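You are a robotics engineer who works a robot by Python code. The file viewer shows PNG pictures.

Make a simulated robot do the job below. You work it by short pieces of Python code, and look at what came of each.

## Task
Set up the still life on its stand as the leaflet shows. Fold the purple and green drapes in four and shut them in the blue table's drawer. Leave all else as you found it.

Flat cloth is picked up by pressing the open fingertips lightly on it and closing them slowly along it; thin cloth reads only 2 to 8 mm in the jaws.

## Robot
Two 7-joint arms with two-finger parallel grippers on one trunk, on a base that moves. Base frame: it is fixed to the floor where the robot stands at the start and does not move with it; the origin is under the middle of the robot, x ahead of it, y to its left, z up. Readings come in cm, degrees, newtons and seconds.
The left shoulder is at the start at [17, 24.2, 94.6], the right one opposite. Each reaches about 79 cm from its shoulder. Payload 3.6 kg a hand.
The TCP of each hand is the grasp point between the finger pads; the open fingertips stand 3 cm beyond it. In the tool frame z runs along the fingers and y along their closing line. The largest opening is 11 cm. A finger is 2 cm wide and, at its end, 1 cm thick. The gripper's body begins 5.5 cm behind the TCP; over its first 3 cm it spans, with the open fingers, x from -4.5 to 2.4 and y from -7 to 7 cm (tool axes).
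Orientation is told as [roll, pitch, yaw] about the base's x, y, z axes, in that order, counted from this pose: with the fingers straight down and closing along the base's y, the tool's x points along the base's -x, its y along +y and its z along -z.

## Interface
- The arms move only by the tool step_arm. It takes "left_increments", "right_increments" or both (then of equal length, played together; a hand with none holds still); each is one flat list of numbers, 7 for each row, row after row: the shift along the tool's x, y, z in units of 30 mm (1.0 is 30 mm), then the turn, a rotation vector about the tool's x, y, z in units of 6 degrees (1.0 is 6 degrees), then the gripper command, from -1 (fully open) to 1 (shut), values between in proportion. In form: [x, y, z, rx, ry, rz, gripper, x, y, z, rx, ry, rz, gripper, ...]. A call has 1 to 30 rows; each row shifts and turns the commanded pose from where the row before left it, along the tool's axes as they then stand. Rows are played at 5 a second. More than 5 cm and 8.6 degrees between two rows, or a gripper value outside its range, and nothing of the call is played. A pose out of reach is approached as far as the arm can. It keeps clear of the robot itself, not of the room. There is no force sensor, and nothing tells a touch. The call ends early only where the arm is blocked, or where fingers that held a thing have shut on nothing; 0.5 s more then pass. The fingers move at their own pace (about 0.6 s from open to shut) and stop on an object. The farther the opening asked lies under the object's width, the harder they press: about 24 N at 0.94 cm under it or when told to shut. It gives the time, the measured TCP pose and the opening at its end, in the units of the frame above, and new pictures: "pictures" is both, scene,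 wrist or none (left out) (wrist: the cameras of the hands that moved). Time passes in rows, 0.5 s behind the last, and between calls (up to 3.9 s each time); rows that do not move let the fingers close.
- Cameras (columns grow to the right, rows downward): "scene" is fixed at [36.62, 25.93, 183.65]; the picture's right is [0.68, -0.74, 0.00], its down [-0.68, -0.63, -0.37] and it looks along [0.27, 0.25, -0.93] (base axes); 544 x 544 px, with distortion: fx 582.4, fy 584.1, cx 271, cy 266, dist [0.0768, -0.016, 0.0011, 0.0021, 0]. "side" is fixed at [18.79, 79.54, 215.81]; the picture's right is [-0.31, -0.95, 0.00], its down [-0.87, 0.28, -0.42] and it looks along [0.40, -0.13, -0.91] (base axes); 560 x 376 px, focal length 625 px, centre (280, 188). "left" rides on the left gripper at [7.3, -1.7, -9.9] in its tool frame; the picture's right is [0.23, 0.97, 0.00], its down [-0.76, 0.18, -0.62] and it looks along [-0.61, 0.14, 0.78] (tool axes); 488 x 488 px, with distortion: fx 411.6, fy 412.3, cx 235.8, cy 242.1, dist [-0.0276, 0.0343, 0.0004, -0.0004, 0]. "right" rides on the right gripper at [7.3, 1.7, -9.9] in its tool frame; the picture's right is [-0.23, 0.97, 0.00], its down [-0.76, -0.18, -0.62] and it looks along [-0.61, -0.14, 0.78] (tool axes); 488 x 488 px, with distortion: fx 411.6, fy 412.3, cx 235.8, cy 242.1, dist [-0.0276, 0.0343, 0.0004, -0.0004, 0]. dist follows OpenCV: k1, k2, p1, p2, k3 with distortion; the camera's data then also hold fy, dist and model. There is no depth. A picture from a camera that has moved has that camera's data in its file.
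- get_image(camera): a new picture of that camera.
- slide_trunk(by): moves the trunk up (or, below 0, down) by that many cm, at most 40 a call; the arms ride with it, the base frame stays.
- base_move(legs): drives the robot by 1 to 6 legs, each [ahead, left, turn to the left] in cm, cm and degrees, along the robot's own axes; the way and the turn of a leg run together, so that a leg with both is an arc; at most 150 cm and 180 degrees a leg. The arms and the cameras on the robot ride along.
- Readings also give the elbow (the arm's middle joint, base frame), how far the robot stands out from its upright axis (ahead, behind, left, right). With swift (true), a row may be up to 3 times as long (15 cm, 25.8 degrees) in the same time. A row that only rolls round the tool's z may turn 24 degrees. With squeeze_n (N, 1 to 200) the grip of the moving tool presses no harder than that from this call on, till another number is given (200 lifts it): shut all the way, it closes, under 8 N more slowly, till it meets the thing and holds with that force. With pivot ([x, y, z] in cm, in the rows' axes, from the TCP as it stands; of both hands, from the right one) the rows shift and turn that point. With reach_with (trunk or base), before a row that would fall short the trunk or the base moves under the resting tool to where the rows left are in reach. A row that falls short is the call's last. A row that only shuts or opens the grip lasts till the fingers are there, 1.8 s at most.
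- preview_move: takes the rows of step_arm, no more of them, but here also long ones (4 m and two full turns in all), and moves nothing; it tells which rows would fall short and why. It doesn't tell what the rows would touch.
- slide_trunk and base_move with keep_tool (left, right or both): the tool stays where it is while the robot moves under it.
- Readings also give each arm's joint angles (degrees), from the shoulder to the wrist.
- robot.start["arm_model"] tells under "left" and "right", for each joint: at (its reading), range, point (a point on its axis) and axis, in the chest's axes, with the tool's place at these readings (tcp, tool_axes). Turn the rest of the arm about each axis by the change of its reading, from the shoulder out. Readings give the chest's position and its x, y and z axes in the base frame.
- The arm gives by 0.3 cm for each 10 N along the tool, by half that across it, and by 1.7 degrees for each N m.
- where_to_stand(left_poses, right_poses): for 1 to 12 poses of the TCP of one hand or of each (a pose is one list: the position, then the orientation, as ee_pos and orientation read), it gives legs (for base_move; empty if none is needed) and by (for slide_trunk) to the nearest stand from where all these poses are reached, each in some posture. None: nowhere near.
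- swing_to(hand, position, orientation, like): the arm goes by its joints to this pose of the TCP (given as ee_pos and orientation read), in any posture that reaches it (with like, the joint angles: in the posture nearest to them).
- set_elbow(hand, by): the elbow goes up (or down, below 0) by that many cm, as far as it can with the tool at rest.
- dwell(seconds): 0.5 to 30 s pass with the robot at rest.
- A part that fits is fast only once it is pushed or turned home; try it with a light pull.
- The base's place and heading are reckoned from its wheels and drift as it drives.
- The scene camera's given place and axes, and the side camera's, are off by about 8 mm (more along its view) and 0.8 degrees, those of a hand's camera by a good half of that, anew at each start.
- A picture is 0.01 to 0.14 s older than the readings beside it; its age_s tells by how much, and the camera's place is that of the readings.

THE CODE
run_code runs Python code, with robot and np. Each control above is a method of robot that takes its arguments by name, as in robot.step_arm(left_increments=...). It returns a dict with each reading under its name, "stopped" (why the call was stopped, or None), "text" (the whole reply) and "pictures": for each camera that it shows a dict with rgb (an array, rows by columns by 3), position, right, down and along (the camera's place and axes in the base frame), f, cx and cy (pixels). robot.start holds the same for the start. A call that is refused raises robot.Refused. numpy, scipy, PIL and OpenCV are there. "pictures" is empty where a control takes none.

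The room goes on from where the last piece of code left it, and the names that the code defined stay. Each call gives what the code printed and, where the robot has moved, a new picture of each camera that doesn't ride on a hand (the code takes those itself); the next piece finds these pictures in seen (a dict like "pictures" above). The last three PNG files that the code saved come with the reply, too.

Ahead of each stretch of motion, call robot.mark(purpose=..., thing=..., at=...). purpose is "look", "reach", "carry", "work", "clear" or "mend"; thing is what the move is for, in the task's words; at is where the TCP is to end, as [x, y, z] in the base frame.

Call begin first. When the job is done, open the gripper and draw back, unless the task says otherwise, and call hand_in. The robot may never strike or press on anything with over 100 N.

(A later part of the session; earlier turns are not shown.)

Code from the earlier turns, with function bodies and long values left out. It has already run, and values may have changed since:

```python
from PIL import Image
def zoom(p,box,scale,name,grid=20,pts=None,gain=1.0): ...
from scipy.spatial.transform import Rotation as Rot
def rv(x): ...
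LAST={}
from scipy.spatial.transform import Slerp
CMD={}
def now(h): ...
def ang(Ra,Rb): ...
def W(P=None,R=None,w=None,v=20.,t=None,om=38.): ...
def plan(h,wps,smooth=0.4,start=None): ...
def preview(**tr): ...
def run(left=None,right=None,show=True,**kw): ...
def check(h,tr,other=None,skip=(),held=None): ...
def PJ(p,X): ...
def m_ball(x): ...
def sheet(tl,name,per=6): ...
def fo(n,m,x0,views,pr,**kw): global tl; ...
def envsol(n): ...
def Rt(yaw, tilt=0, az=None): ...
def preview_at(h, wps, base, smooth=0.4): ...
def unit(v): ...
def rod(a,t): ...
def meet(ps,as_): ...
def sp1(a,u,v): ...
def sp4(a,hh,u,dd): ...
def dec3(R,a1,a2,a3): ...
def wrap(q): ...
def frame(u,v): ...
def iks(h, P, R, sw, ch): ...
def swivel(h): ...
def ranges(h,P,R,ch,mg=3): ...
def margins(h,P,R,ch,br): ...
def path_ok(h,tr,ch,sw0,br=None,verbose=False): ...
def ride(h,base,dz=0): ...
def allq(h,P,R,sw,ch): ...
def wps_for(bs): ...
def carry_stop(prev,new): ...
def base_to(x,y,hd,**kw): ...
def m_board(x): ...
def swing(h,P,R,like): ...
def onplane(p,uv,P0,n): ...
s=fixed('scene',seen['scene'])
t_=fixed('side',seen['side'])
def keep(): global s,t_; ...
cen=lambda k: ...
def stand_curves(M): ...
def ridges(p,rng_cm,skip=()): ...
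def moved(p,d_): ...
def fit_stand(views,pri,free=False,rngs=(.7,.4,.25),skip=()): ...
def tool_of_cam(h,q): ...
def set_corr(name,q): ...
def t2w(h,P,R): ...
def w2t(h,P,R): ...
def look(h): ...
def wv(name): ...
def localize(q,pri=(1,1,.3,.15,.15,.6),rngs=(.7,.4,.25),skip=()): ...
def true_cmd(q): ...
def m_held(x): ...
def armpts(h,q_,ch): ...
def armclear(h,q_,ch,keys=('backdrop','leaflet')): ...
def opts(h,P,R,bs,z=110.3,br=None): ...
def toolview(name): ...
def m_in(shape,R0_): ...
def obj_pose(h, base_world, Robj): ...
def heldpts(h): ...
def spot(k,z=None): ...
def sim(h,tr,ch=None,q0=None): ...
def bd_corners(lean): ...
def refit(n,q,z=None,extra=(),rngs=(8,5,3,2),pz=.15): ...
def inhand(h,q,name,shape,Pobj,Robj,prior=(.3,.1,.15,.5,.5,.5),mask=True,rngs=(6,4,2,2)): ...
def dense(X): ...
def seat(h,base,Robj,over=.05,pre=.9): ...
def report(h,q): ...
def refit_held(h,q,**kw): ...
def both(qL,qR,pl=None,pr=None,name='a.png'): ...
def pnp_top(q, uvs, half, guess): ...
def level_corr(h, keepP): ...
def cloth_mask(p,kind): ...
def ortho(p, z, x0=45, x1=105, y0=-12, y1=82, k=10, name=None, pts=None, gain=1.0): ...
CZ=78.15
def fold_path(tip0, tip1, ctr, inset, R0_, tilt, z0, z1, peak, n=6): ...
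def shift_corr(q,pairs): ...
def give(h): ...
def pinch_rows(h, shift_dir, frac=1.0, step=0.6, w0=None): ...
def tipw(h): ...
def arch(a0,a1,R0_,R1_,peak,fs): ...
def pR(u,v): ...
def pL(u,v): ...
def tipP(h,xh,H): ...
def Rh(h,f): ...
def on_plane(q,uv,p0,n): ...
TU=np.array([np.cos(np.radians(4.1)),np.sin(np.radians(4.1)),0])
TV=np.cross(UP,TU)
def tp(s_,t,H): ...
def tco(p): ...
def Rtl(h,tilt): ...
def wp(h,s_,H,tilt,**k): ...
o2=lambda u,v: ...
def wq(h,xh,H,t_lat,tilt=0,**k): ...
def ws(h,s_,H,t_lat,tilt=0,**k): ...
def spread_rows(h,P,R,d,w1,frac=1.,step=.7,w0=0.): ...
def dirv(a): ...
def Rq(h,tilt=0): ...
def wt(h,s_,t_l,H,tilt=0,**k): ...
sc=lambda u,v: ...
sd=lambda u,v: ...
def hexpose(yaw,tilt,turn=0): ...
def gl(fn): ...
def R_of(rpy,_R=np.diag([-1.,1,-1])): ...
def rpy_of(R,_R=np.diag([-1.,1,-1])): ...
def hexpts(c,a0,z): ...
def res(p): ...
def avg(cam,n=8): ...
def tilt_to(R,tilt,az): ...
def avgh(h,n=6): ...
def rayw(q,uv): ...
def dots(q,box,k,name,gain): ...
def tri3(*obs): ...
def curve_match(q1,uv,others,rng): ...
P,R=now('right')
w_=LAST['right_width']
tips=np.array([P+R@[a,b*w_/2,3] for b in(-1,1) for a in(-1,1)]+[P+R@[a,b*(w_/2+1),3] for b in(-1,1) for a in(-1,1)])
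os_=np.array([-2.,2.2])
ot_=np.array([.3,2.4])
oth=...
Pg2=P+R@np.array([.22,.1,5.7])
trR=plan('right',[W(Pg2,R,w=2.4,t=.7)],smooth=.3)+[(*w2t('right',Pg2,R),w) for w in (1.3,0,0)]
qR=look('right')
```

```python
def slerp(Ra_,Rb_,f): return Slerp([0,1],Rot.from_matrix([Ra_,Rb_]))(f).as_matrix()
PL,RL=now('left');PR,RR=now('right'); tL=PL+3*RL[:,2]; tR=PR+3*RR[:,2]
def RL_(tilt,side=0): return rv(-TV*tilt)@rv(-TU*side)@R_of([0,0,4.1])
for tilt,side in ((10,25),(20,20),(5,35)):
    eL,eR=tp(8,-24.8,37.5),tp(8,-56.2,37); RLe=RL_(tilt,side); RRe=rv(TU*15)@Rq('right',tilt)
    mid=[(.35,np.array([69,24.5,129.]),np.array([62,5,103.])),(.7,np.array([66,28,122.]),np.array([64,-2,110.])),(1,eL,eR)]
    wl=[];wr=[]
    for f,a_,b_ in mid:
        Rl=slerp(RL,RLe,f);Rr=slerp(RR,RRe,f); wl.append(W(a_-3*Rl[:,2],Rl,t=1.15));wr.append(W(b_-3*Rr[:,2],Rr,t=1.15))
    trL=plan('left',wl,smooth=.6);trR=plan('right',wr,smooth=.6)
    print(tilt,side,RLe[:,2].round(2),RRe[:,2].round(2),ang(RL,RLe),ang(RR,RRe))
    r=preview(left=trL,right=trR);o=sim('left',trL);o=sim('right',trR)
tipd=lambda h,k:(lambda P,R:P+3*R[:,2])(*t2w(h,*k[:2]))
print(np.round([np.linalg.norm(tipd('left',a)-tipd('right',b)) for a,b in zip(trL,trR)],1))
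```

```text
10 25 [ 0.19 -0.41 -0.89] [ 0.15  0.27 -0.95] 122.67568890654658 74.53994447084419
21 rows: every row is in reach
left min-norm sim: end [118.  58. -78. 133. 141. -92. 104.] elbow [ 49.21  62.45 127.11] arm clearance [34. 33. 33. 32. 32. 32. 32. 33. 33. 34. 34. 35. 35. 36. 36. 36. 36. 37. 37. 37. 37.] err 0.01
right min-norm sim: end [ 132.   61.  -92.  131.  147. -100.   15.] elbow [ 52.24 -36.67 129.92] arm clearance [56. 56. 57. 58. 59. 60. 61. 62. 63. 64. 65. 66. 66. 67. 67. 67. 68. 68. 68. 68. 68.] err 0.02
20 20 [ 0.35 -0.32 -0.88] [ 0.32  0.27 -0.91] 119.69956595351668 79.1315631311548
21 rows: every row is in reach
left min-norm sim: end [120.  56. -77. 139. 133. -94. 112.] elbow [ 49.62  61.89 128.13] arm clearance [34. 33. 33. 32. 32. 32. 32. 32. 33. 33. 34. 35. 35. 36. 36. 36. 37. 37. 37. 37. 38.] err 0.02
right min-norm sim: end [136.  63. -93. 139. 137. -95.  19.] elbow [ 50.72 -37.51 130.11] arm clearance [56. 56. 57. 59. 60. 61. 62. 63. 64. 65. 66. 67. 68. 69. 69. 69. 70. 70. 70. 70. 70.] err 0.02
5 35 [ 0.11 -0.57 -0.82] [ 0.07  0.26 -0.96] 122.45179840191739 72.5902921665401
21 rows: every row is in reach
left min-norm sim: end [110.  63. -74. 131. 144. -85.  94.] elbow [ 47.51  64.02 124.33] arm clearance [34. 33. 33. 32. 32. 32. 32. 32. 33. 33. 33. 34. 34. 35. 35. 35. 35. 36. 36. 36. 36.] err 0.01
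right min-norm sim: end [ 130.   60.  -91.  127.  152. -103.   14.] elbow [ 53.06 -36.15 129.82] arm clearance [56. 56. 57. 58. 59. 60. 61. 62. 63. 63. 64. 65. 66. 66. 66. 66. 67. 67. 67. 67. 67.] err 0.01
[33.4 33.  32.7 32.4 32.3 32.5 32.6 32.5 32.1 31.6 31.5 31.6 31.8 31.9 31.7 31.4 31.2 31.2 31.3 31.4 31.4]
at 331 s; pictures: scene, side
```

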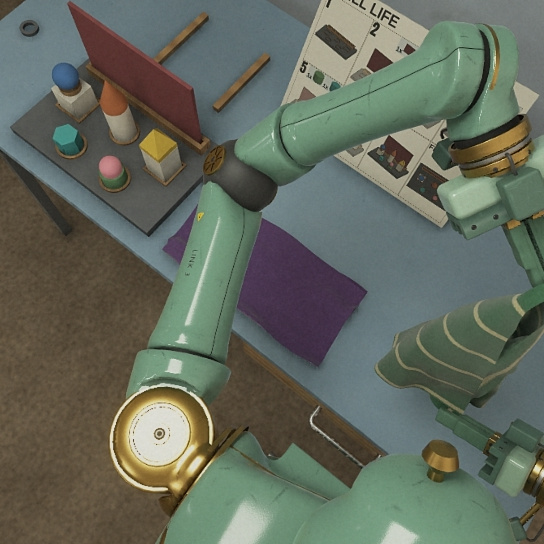

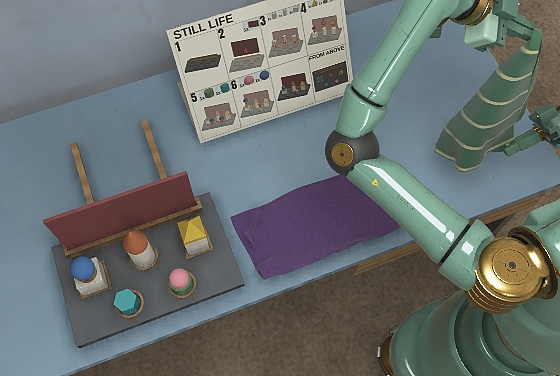

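```python
tilt,side=15,25
eL,eR=tp(8,-24.9,37.5),tp(8,-56.1,37); RLe=RL_(tilt,side); RRe=rv(TU*15)@Rq('right',tilt)
mid=[(.35,np.array([69,24,128.5]),np.array([62,5.5,103.5])),(.7,np.array([66,27.7,122.]),np.array([64,-1.5,110.5])),(1,eL,eR)]
wl=[];wr=[]
for f,a_,b_ in mid:
    Rl=slerp(RL,RLe,f);Rr=slerp(RR,RRe,f); wl.append(W(a_-3*Rl[:,2],Rl,t=1.15));wr.append(W(b_-3*Rr[:,2],Rr,t=1.15))
trL=plan('left',wl,smooth=.6);trR=plan('right',wr,smooth=.6)
r=preview(left=trL,right=trR)
if 'every row' in r['text']:
    robot.mark(purpose='work',thing='green drape',at=[float(x) for x in eL])
    run(left=trL,right=trR)
keep(); qL=look('left');qR=look('right');both(qL,qR)
```

```text
21 rows: every row is in reach
left world [ 62.78  29.29 118.28] [-24.8 -15.    4. ] meas-cmd [0.09 0.04 0.01] [ 0.2  0.  -0. ] w 0.22 q [116.3, 58.6, -74.8, 136.1, 136.7, -91.5, 105.8] elb [49.0, 62.72, 126.7]
right world [ 65.06  -3.81 117.96] [-14.7 -15.   93.9] meas-cmd [0.07 0.07 0.01] [-0.1  0.3 -0.1] w 0.18 q [135.9, 61.8, -94.1, 135.0, 142.2, -96.0, 16.6] elb [51.4, -36.99, 130.5]
t 335.7 base [27.99, 12.21, 3.4] chest [32.71, 12.27, 120.21]
at 337 s; pictures: scene, side, a.png
```

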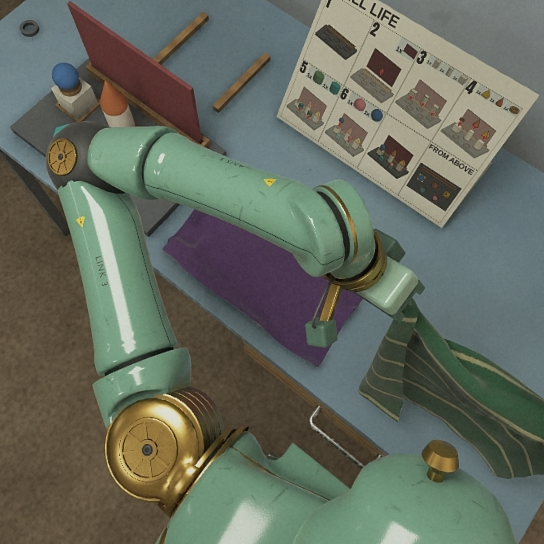

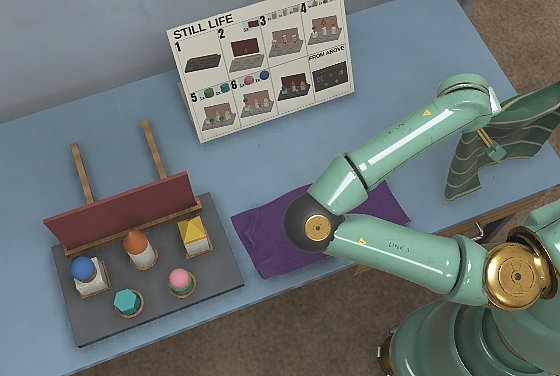

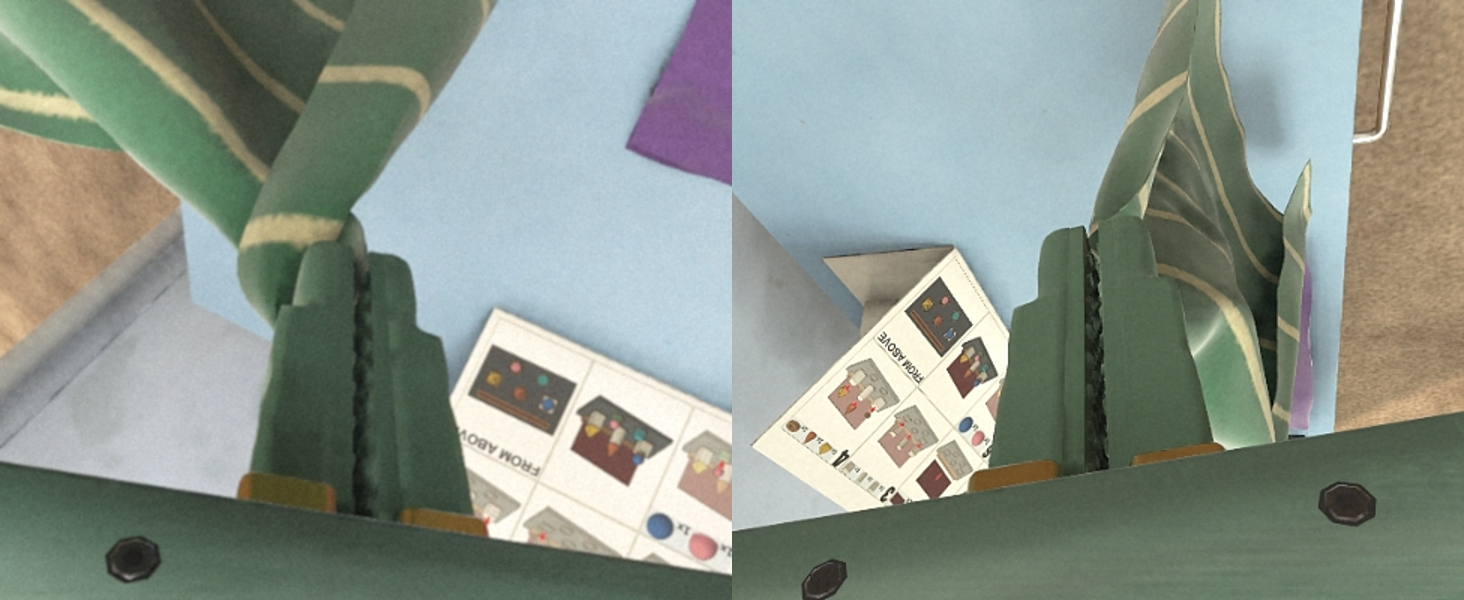

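```python
keep(); qL=look('left');qR=look('right')
zoom(s,(340,270,544,500),5,'a.png',grid=20,gain=2.);zoom(t_,(420,70,560,220),7,'b.png',grid=20,gain=1.7)
Image.fromarray(np.hstack([zoom(qL,(0,0,360,300),2.2,None,grid=0,gain=1.4),zoom(qR,(170,0,470,300),2.2,None,grid=0,gain=1.4)])).save('c.png')
```

```text
at 338 s; pictures: a.png, b.png, c.png
```

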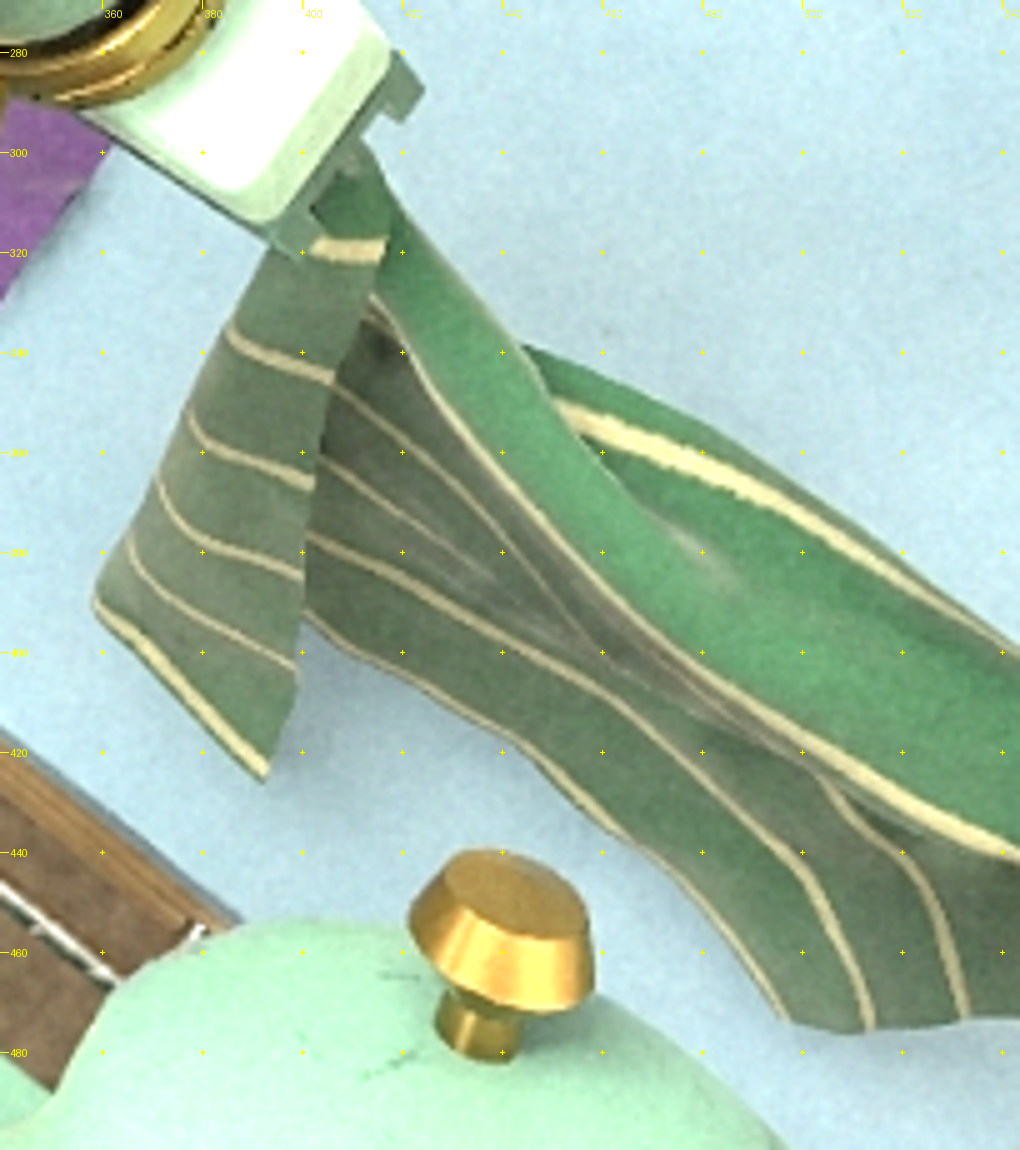

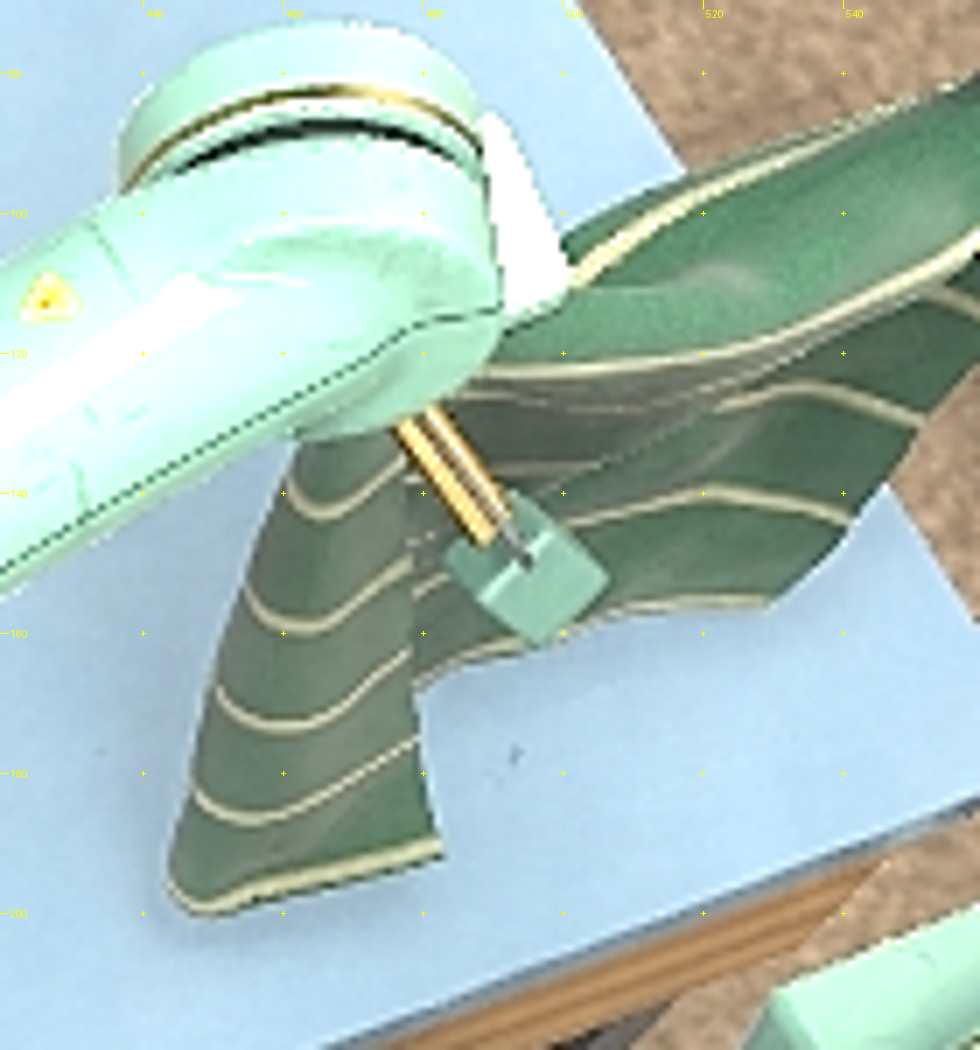

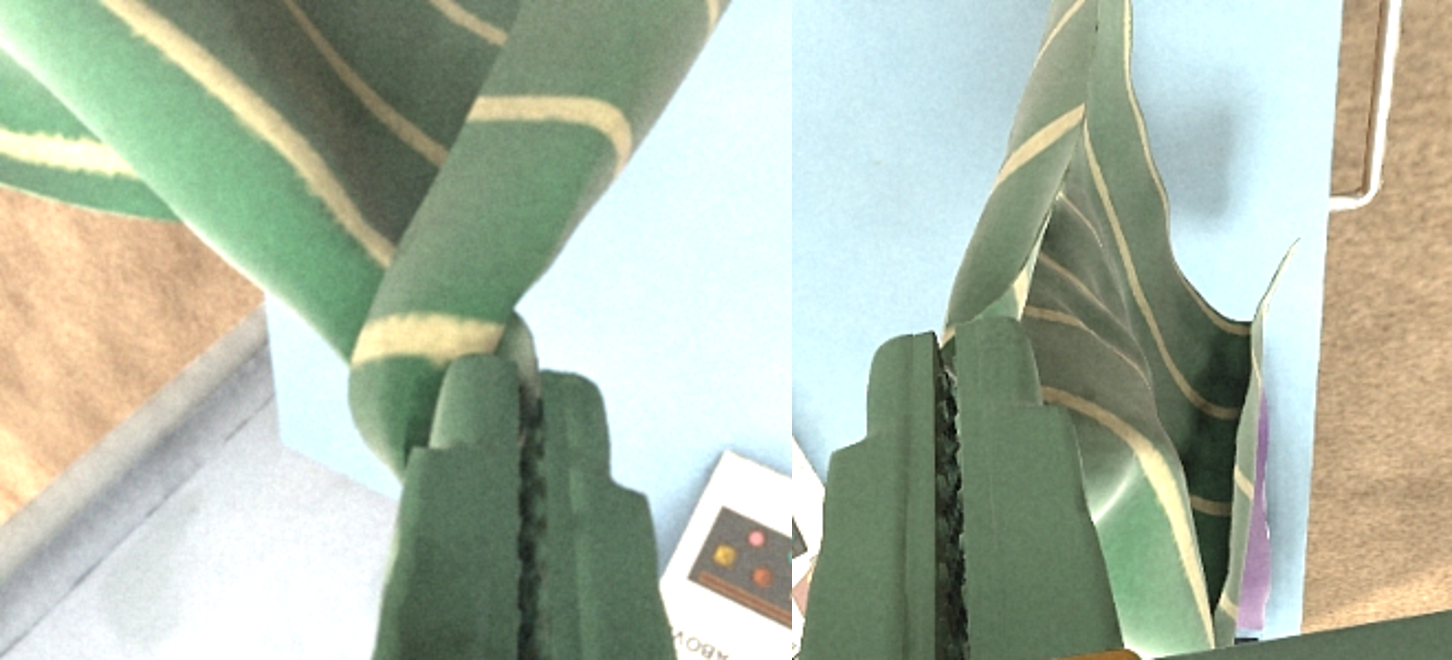

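```python
P,R=CMD['left']
trL=[(P,R@rv(np.array([0,0,a])),0.) for a in (8,26,48,70,92,114,136,158,178,193,200)]
r=preview(left=trL); o=sim('left',trL); print(rpy_of(trL[-1][1]).round())
if 'every row' in r['text']:
    robot.mark(purpose='mend',thing='green drape',at=[float(x) for x in P])
    run(left=trL)
keep(); qL=look('left');qR=look('right');both(qL,qR)
```

```text
11 rows: every row is in reach
left min-norm sim: end [  84.   45.  -37.  136.  146. -126.  -70.] elbow [ 55.08  58.65 116.77] arm clearance [36. 36. 35. 34. 33. 32. 31. 30. 30. 29. 29.] err 0.02
[ 19.  23. 163.]
left world [ 62.75  29.37 118.27] [ 18.6  22.6 164.2] meas-cmd [ 0.06  0.12 -0.  ] [-0.  -0.1 -0.3] w 0.22 q [83.7, 44.8, -36.7, 136.3, 145.9, -126.4, -70.4] elb [55.09, 58.69, 116.71]
right world [ 65.04  -3.78 117.97] [-14.7 -15.   93.9] meas-cmd [0.05 0.1  0.02] [-0.1  0.3 -0.1] w 0.18 q [135.8, 61.8, -94.1, 135.1, 142.1, -95.9, 16.5] elb [51.4, -36.99, 130.5]
t 340.8 base [27.99, 12.21, 3.4] chest [32.68, 12.3, 120.27]
at 342 s; pictures: scene, side, a.png
```

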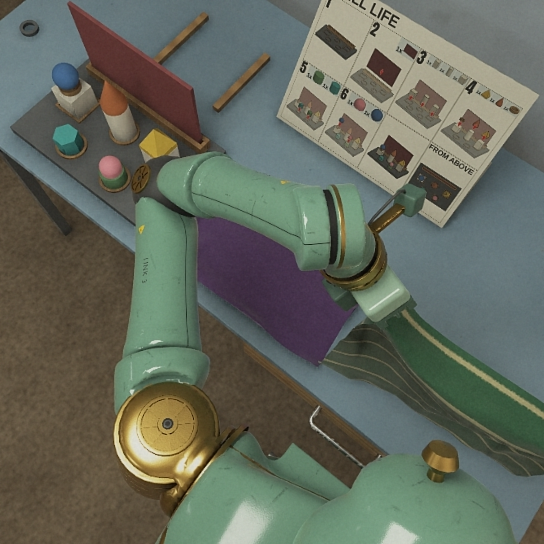

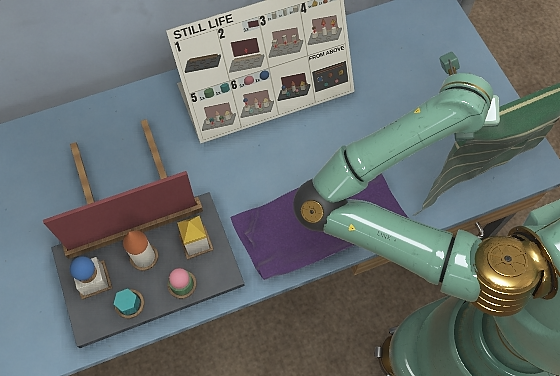

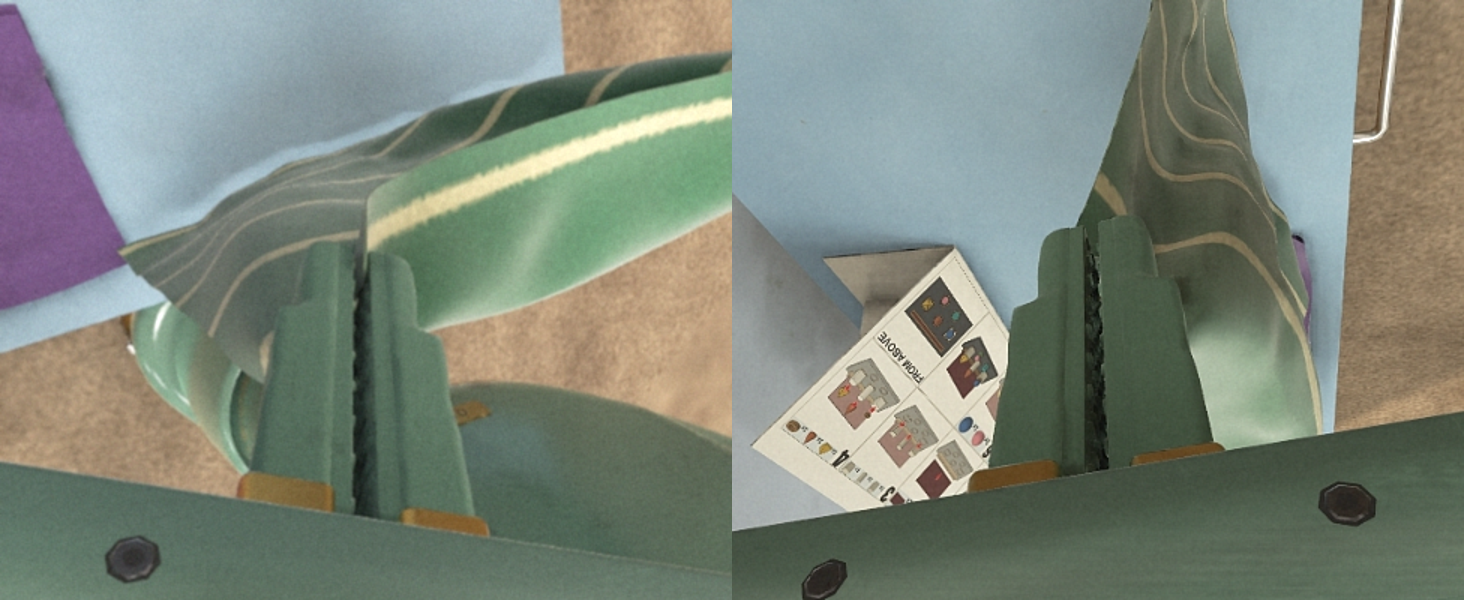

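```python
keep(); qL=look('left');qR=look('right')
zoom(s,(310,280,544,500),5,'a.png',grid=20,gain=2.);zoom(t_,(400,70,560,220),7,'b.png',grid=20,gain=1.7)
Image.fromarray(np.hstack([zoom(qL,(40,0,488,300),1.9,None,grid=20,gain=1.4),zoom(qR,(170,0,470,300),1.9,None,grid=20,gain=1.4)])).save('c.png')
print(tco(tipw('left')[0]),tco(tipw('right')[0]))
```

```text
[  8.  -24.9  37.5] [  8.  -56.1  37. ]
at 342 s; pictures: a.png, b.png, c.png
```

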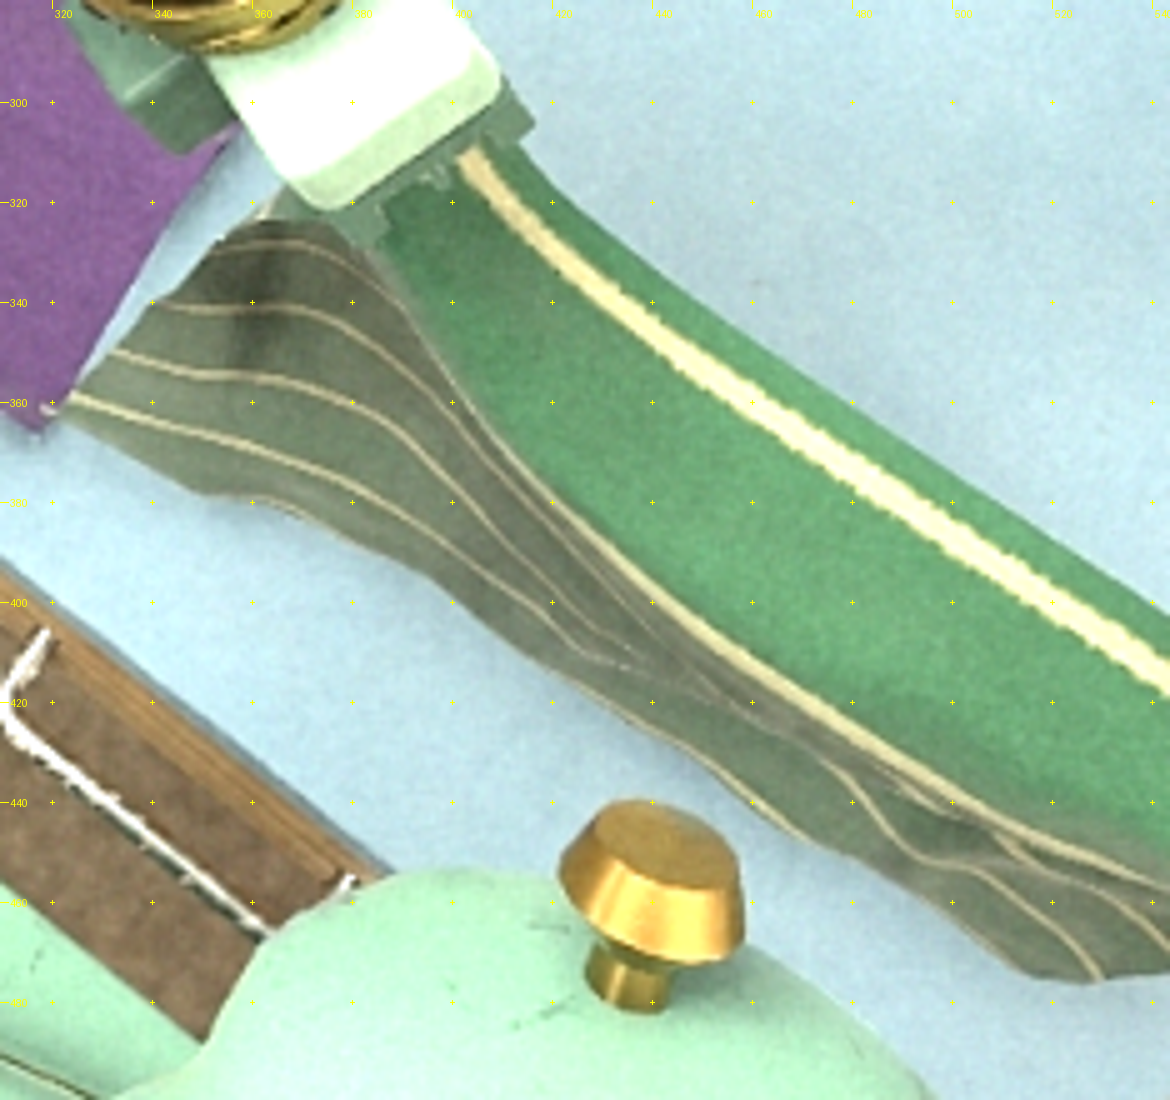

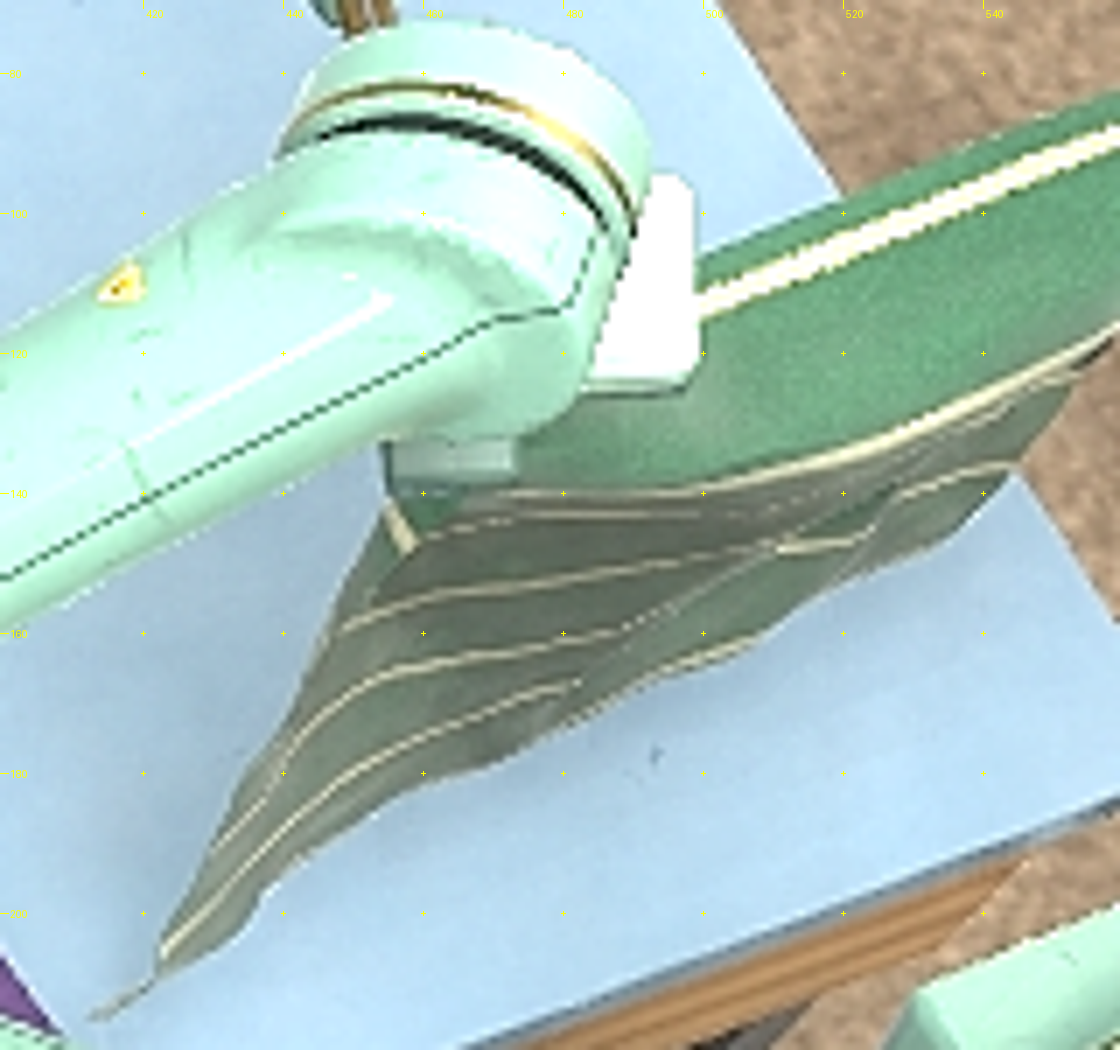

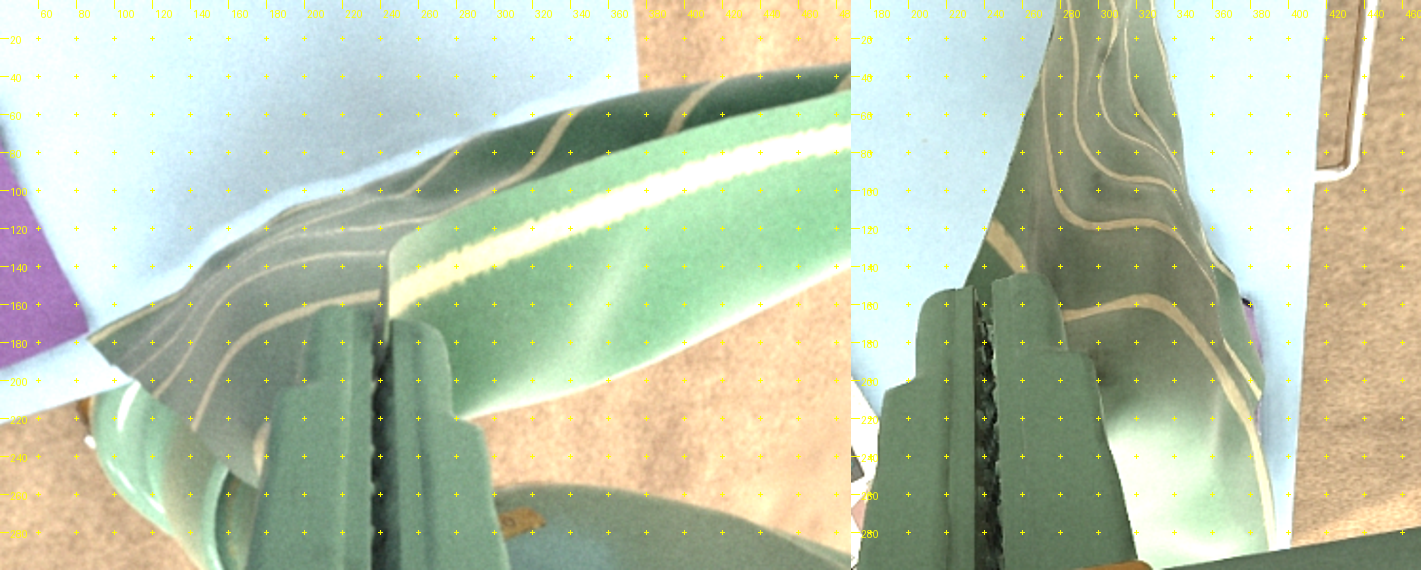

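```python
X,e=tri3((s,(317.6,361)),(t_,(412.5,215)),(qL,(87,180)));print('F',tco(X).round(1),e)
Fc=X
X,e=tri3((s,(514.5,474)),(t_,(527.5,150)));print('D?',tco(X).round(1),e)
for uv in ((525,151),(533,148),(518,156)):
    X,e=tri3((s,(514.5,474)),(t_,uv));print('D?',tco(X).round(1),e)
hem_s=[(317.6,361),(330,369),(349,378),(365,381),(395,394),(412,409),(445,428),(470,447),(490,457),(514.5,474)]
hem_t=[(412.5,215),(422,208),(433,203),(438,196),(455,184),(470,178),(490,167),(508,161),(516,154),(534,147)]
for uv in hem_s: e,X=curve_match(s,uv,[(t_,hem_t)],(85,115)); print('hem',round(e,1),tco(X).round(1))
top_s=[(414,309),(422,320),(450,342),(480,362),(510,380),(543,401)]
top_t=[(499.5,106),(520,97),(540,89),(559,82)]
topL=[(245,128),(270,112),(320,92),(380,70),(440,54),(487,48)]
for uv in top_s: e,X=curve_match(s,uv,[(qL,topL)],(60,90)); print('top',round(e,1),tco(X).round(1))
```

```text
F [  3.9 -19.9   4.7] [[0.0, 0.1], [0.8, 0.1], [-1.9, -0.6]]
D? [ 11.  -57.4  -2.2] [[0.1, -0.3], [0.1, 0.1]]
D? [ 11.7 -58.1  -4.5] [[0.2, -0.4], [0.2, 0.3]]
D? [  9.6 -56.    2.5] [[-0.2, 0.3], [-0.1, -0.2]]
D? [ 13.8 -60.5 -12.5] [[-0.2, 0.3], [-0.1, -0.2]]
hem 0.2 [  4.  -19.8   4.4]
hem 0.9 [  5.7 -22.1  -1.9]
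hem 0.1 [  5.1 -25.8   3.8]
hem 0.0 [  6.6 -28.3   3.3]
hem 0.4 [  8.3 -33.7   2.2]
hem 0.0 [  3.3 -35.3  20.2]
hem 0.0 [  8.  -42.9   5.2]
hem 0.0 [  3.7 -44.1  21.3]
hem 0.0 [  8.1 -50.4   7.4]
hem 0.0 [  9.4 -55.7   3.6]
top 0.1 [  9.9 -27.1  35.4]
top 0.2 [  9.8 -28.7  34. ]
top 0.1 [ 10.  -33.1  33.1]
top 0.1 [ 10.1 -37.3  33.2]
top 32.7 [ 10.  -41.1  34.2]
top 2478.4 [ 11.5 -46.2  31.1]
at 342 s; pictures: none, as the robot has not moved
```

```python
def RG(h,tilt=0,side=0,yaw=None):
    if h=='left': return rv(-TV*tilt)@rv(-TU*side)@R_of([0,0,-186 if yaw is None else yaw])
    return rv(-TV*tilt)@rv(TU*side)@R_of([0,0,94.1])
GT={'left':-25.7,'right':-58.1}
def wg(h,s_,H,tilt=0,side=0,dt=0,yaw=None,**k): R=RG(h,tilt,side,yaw); return W(tp(s_,GT[h]+dt,H)-3*R[:,2],R,**k)
SD={'left':20,'right':10}
A_={h:plan(h,[wg(h,25,38 if h=='left' else 37.7,30,SD[h],t=1.6)],smooth=.9) for h in GT}
r=preview(**A_)
for h in GT:
    o=sim(h,A_[h]); check(h,A_[h])
    B_=plan(h,[wg(h,23,35,28,SD[h],t=.4),wg(h,18,31,20,SD[h],t=.6),wg(h,5.5,18,0,SD[h]/2,t=1.5),wg(h,5,14,0,5,t=.6),wg(h,21,1.5,0,0,t=1.5)],smooth=.4,start=A_[h][-1])
    o=sim(h,B_,q0=o[-1][0]); print(np.abs(np.array([a[0] for a in o])).max(0).round())
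```

```text
13 rows: every row is in reach
left min-norm sim: end [  78.   29.  -36.  112.  117. -135.  -83.] elbow [ 59.54  51.78 112.91] arm clearance [29. 29. 29. 29. 29. 29. 29. 29. 29. 29. 29. 29. 29.] err 0.01
left 13 rows; least clearance: [(30.8, 'leaflet', 12), (37.0, 'table', 0), (46.0, 'backdrop', 11), (50.5, 'pyr', 6)]
left min-norm sim: end [  48.   19.  -51.   88.   87. -126.  -98.] elbow [53.6  45.65 98.14] arm clearance [29. 29. 29. 28. 28. 28. 28. 28. 28. 27. 28. 28. 28. 28. 28. 28. 29. 29. 30. 31. 32. 31. 29. 27. 26.] err 0.02
[ 78.  40.  63. 137. 126. 135.  98.]
right min-norm sim: end [123.  53. -93. 112. 117. -91.  -4.] elbow [ 56.51 -33.69 129.  ] arm clearance [69. 69. 68. 67. 67. 66. 65. 64. 63. 62. 61. 61. 61.] err 0.02
right 13 rows; least clearance: [(36.6, 'table', 0), (46.5, 'leaflet', 12), (83.7, 'backdrop', 3), (84.3, 'stand', 0)]
right min-norm sim: end [  88.   37. -109.   92.  102.  -77.  -10.] elbow [ 62.95 -26.8  114.46] arm clearance [61. 61. 61. 61. 61. 61. 61. 61. 61. 60. 60. 60. 60. 59. 59. 58. 57. 55. 53. 51. 49. 47. 45. 43. 43.] err 0.02
[123.  59. 111. 139. 121.  91.  16.]
at 342 s; pictures: scene, side
```

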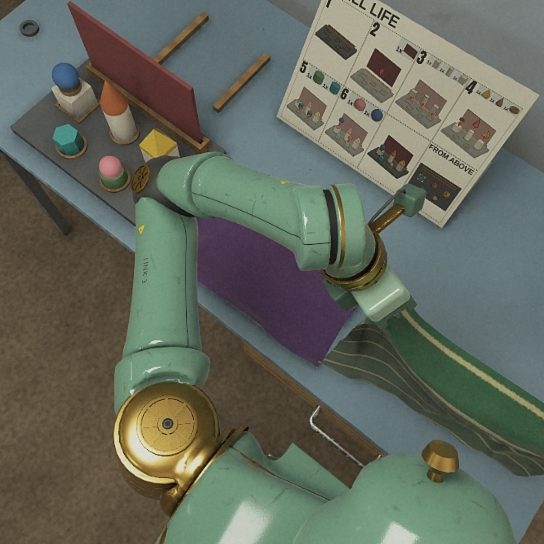

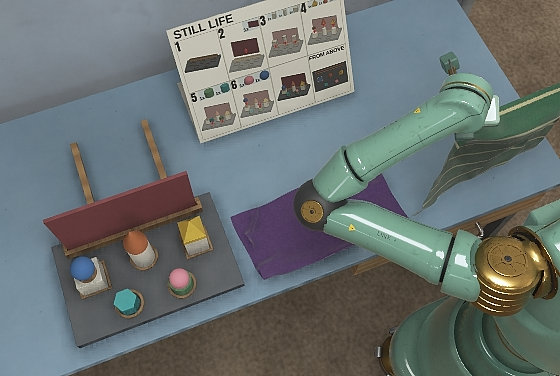

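```python
robot.mark(purpose='work',thing='green drape',at=[float(x) for x in A_['left'][-1][0]])
run(**A_)
keep(); qL=look('left');qR=look('right');both(qL,qR)
```

```text
left world [ 79.06  29.4  118.61] [ 14.2  32.8 172.6] meas-cmd [0.05 0.02 0.02] [-0.1  0.2 -0.2] w 0.22 q [78.1, 28.5, -35.0, 112.4, 118.5, -136.7, -82.2] elb [59.71, 51.6, 112.7]
right world [ 81.36  -4.41 118.45] [-30.3  -8.4  99.2] meas-cmd [-0.01  0.08  0.04] [-0.2  0.1  0. ] w 0.18 q [123.7, 52.8, -93.4, 112.4, 117.4, -91.4, -3.8] elb [56.59, -33.6, 129.12]
t 345.9 base [27.99, 12.21, 3.4] chest [32.72, 12.29, 120.2]
at 347 s; pictures: scene, side, a.png
```

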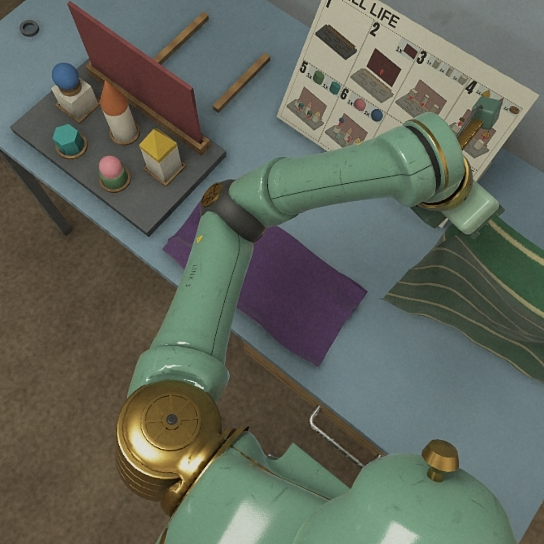

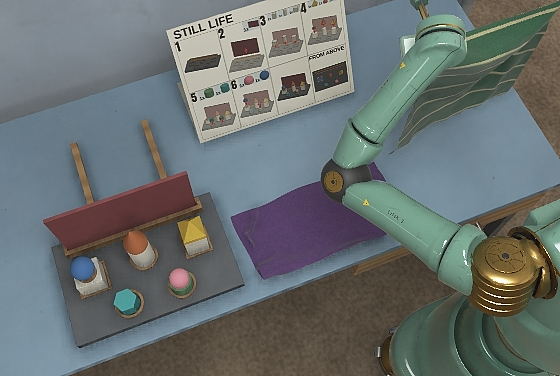

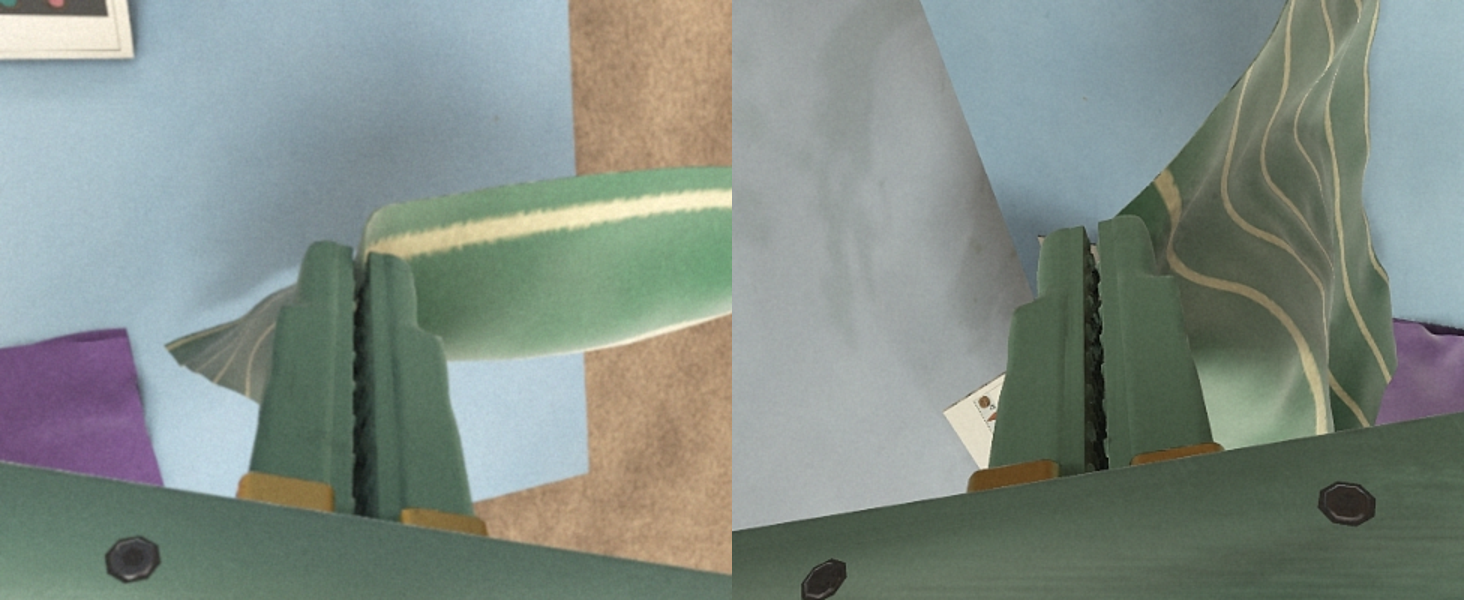

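```python
B_={h:plan(h,[wg(h,22.5,34.6+e,28,SD[h],t=.45),wg(h,16.5,31+e,20,SD[h],t=.65),wg(h,5.5,19.3+e,2,SD[h]*.6,t=1.3)],smooth=.4) for h,e in(('left',0),('right',0))}
r=preview(**B_)
for h in GT: o=sim(h,B_[h])
if 'every row' in r['text']:
    robot.mark(purpose='work',thing='green drape',at=[float(x) for x in B_['left'][-1][0]])
    run(**B_)
keep(); qL=look('left');qR=look('right');both(qL,qR)
ortho(s,CZ,50,100,-14,42,14,'b.png',gain=1.5);ortho(t_,CZ,50,100,-14,42,14,'c.png',gain=1.3)
```

```text
14 rows: every row is in reach
left min-norm sim: end [  62.   41.  -55.  139.  125. -131.  -56.] elbow [ 53.48  56.33 106.68] arm clearance [29. 29. 29. 28. 28. 28. 28. 27. 27. 27. 27. 28. 28. 28.] err 0.01
right min-norm sim: end [ 113.   60. -107.  141.  117.  -90.   16.] elbow [ 55.05 -36.39 123.74] arm clearance [61. 61. 61. 61. 62. 62. 62. 62. 62. 61. 61. 61. 61. 61.] err 0.02
left world [ 60.85  27.76 100.37] [ 11.5   4.1 173.8] meas-cmd [-0.05  0.09 -0.01] [-0.  -0.  -0.4] w 0.22 q [62.3, 41.0, -55.1, 139.4, 125.1, -130.2, -56.7] elb [53.39, 56.48, 106.9]
right world [ 63.25  -5.57 100.45] [-1.9 -5.9 94.3] meas-cmd [-0.03  0.01  0.02] [-0.1  0.1 -0. ] w 0.18 q [112.8, 60.4, -107.4, 140.7, 117.3, -90.0, 15.9] elb [55.1, -36.39, 123.79]
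t 349.7 base [27.99, 12.21, 3.4] chest [32.7, 12.28, 120.27]
at 350 s; pictures: scene, side, a.png, b.png, c.png
```

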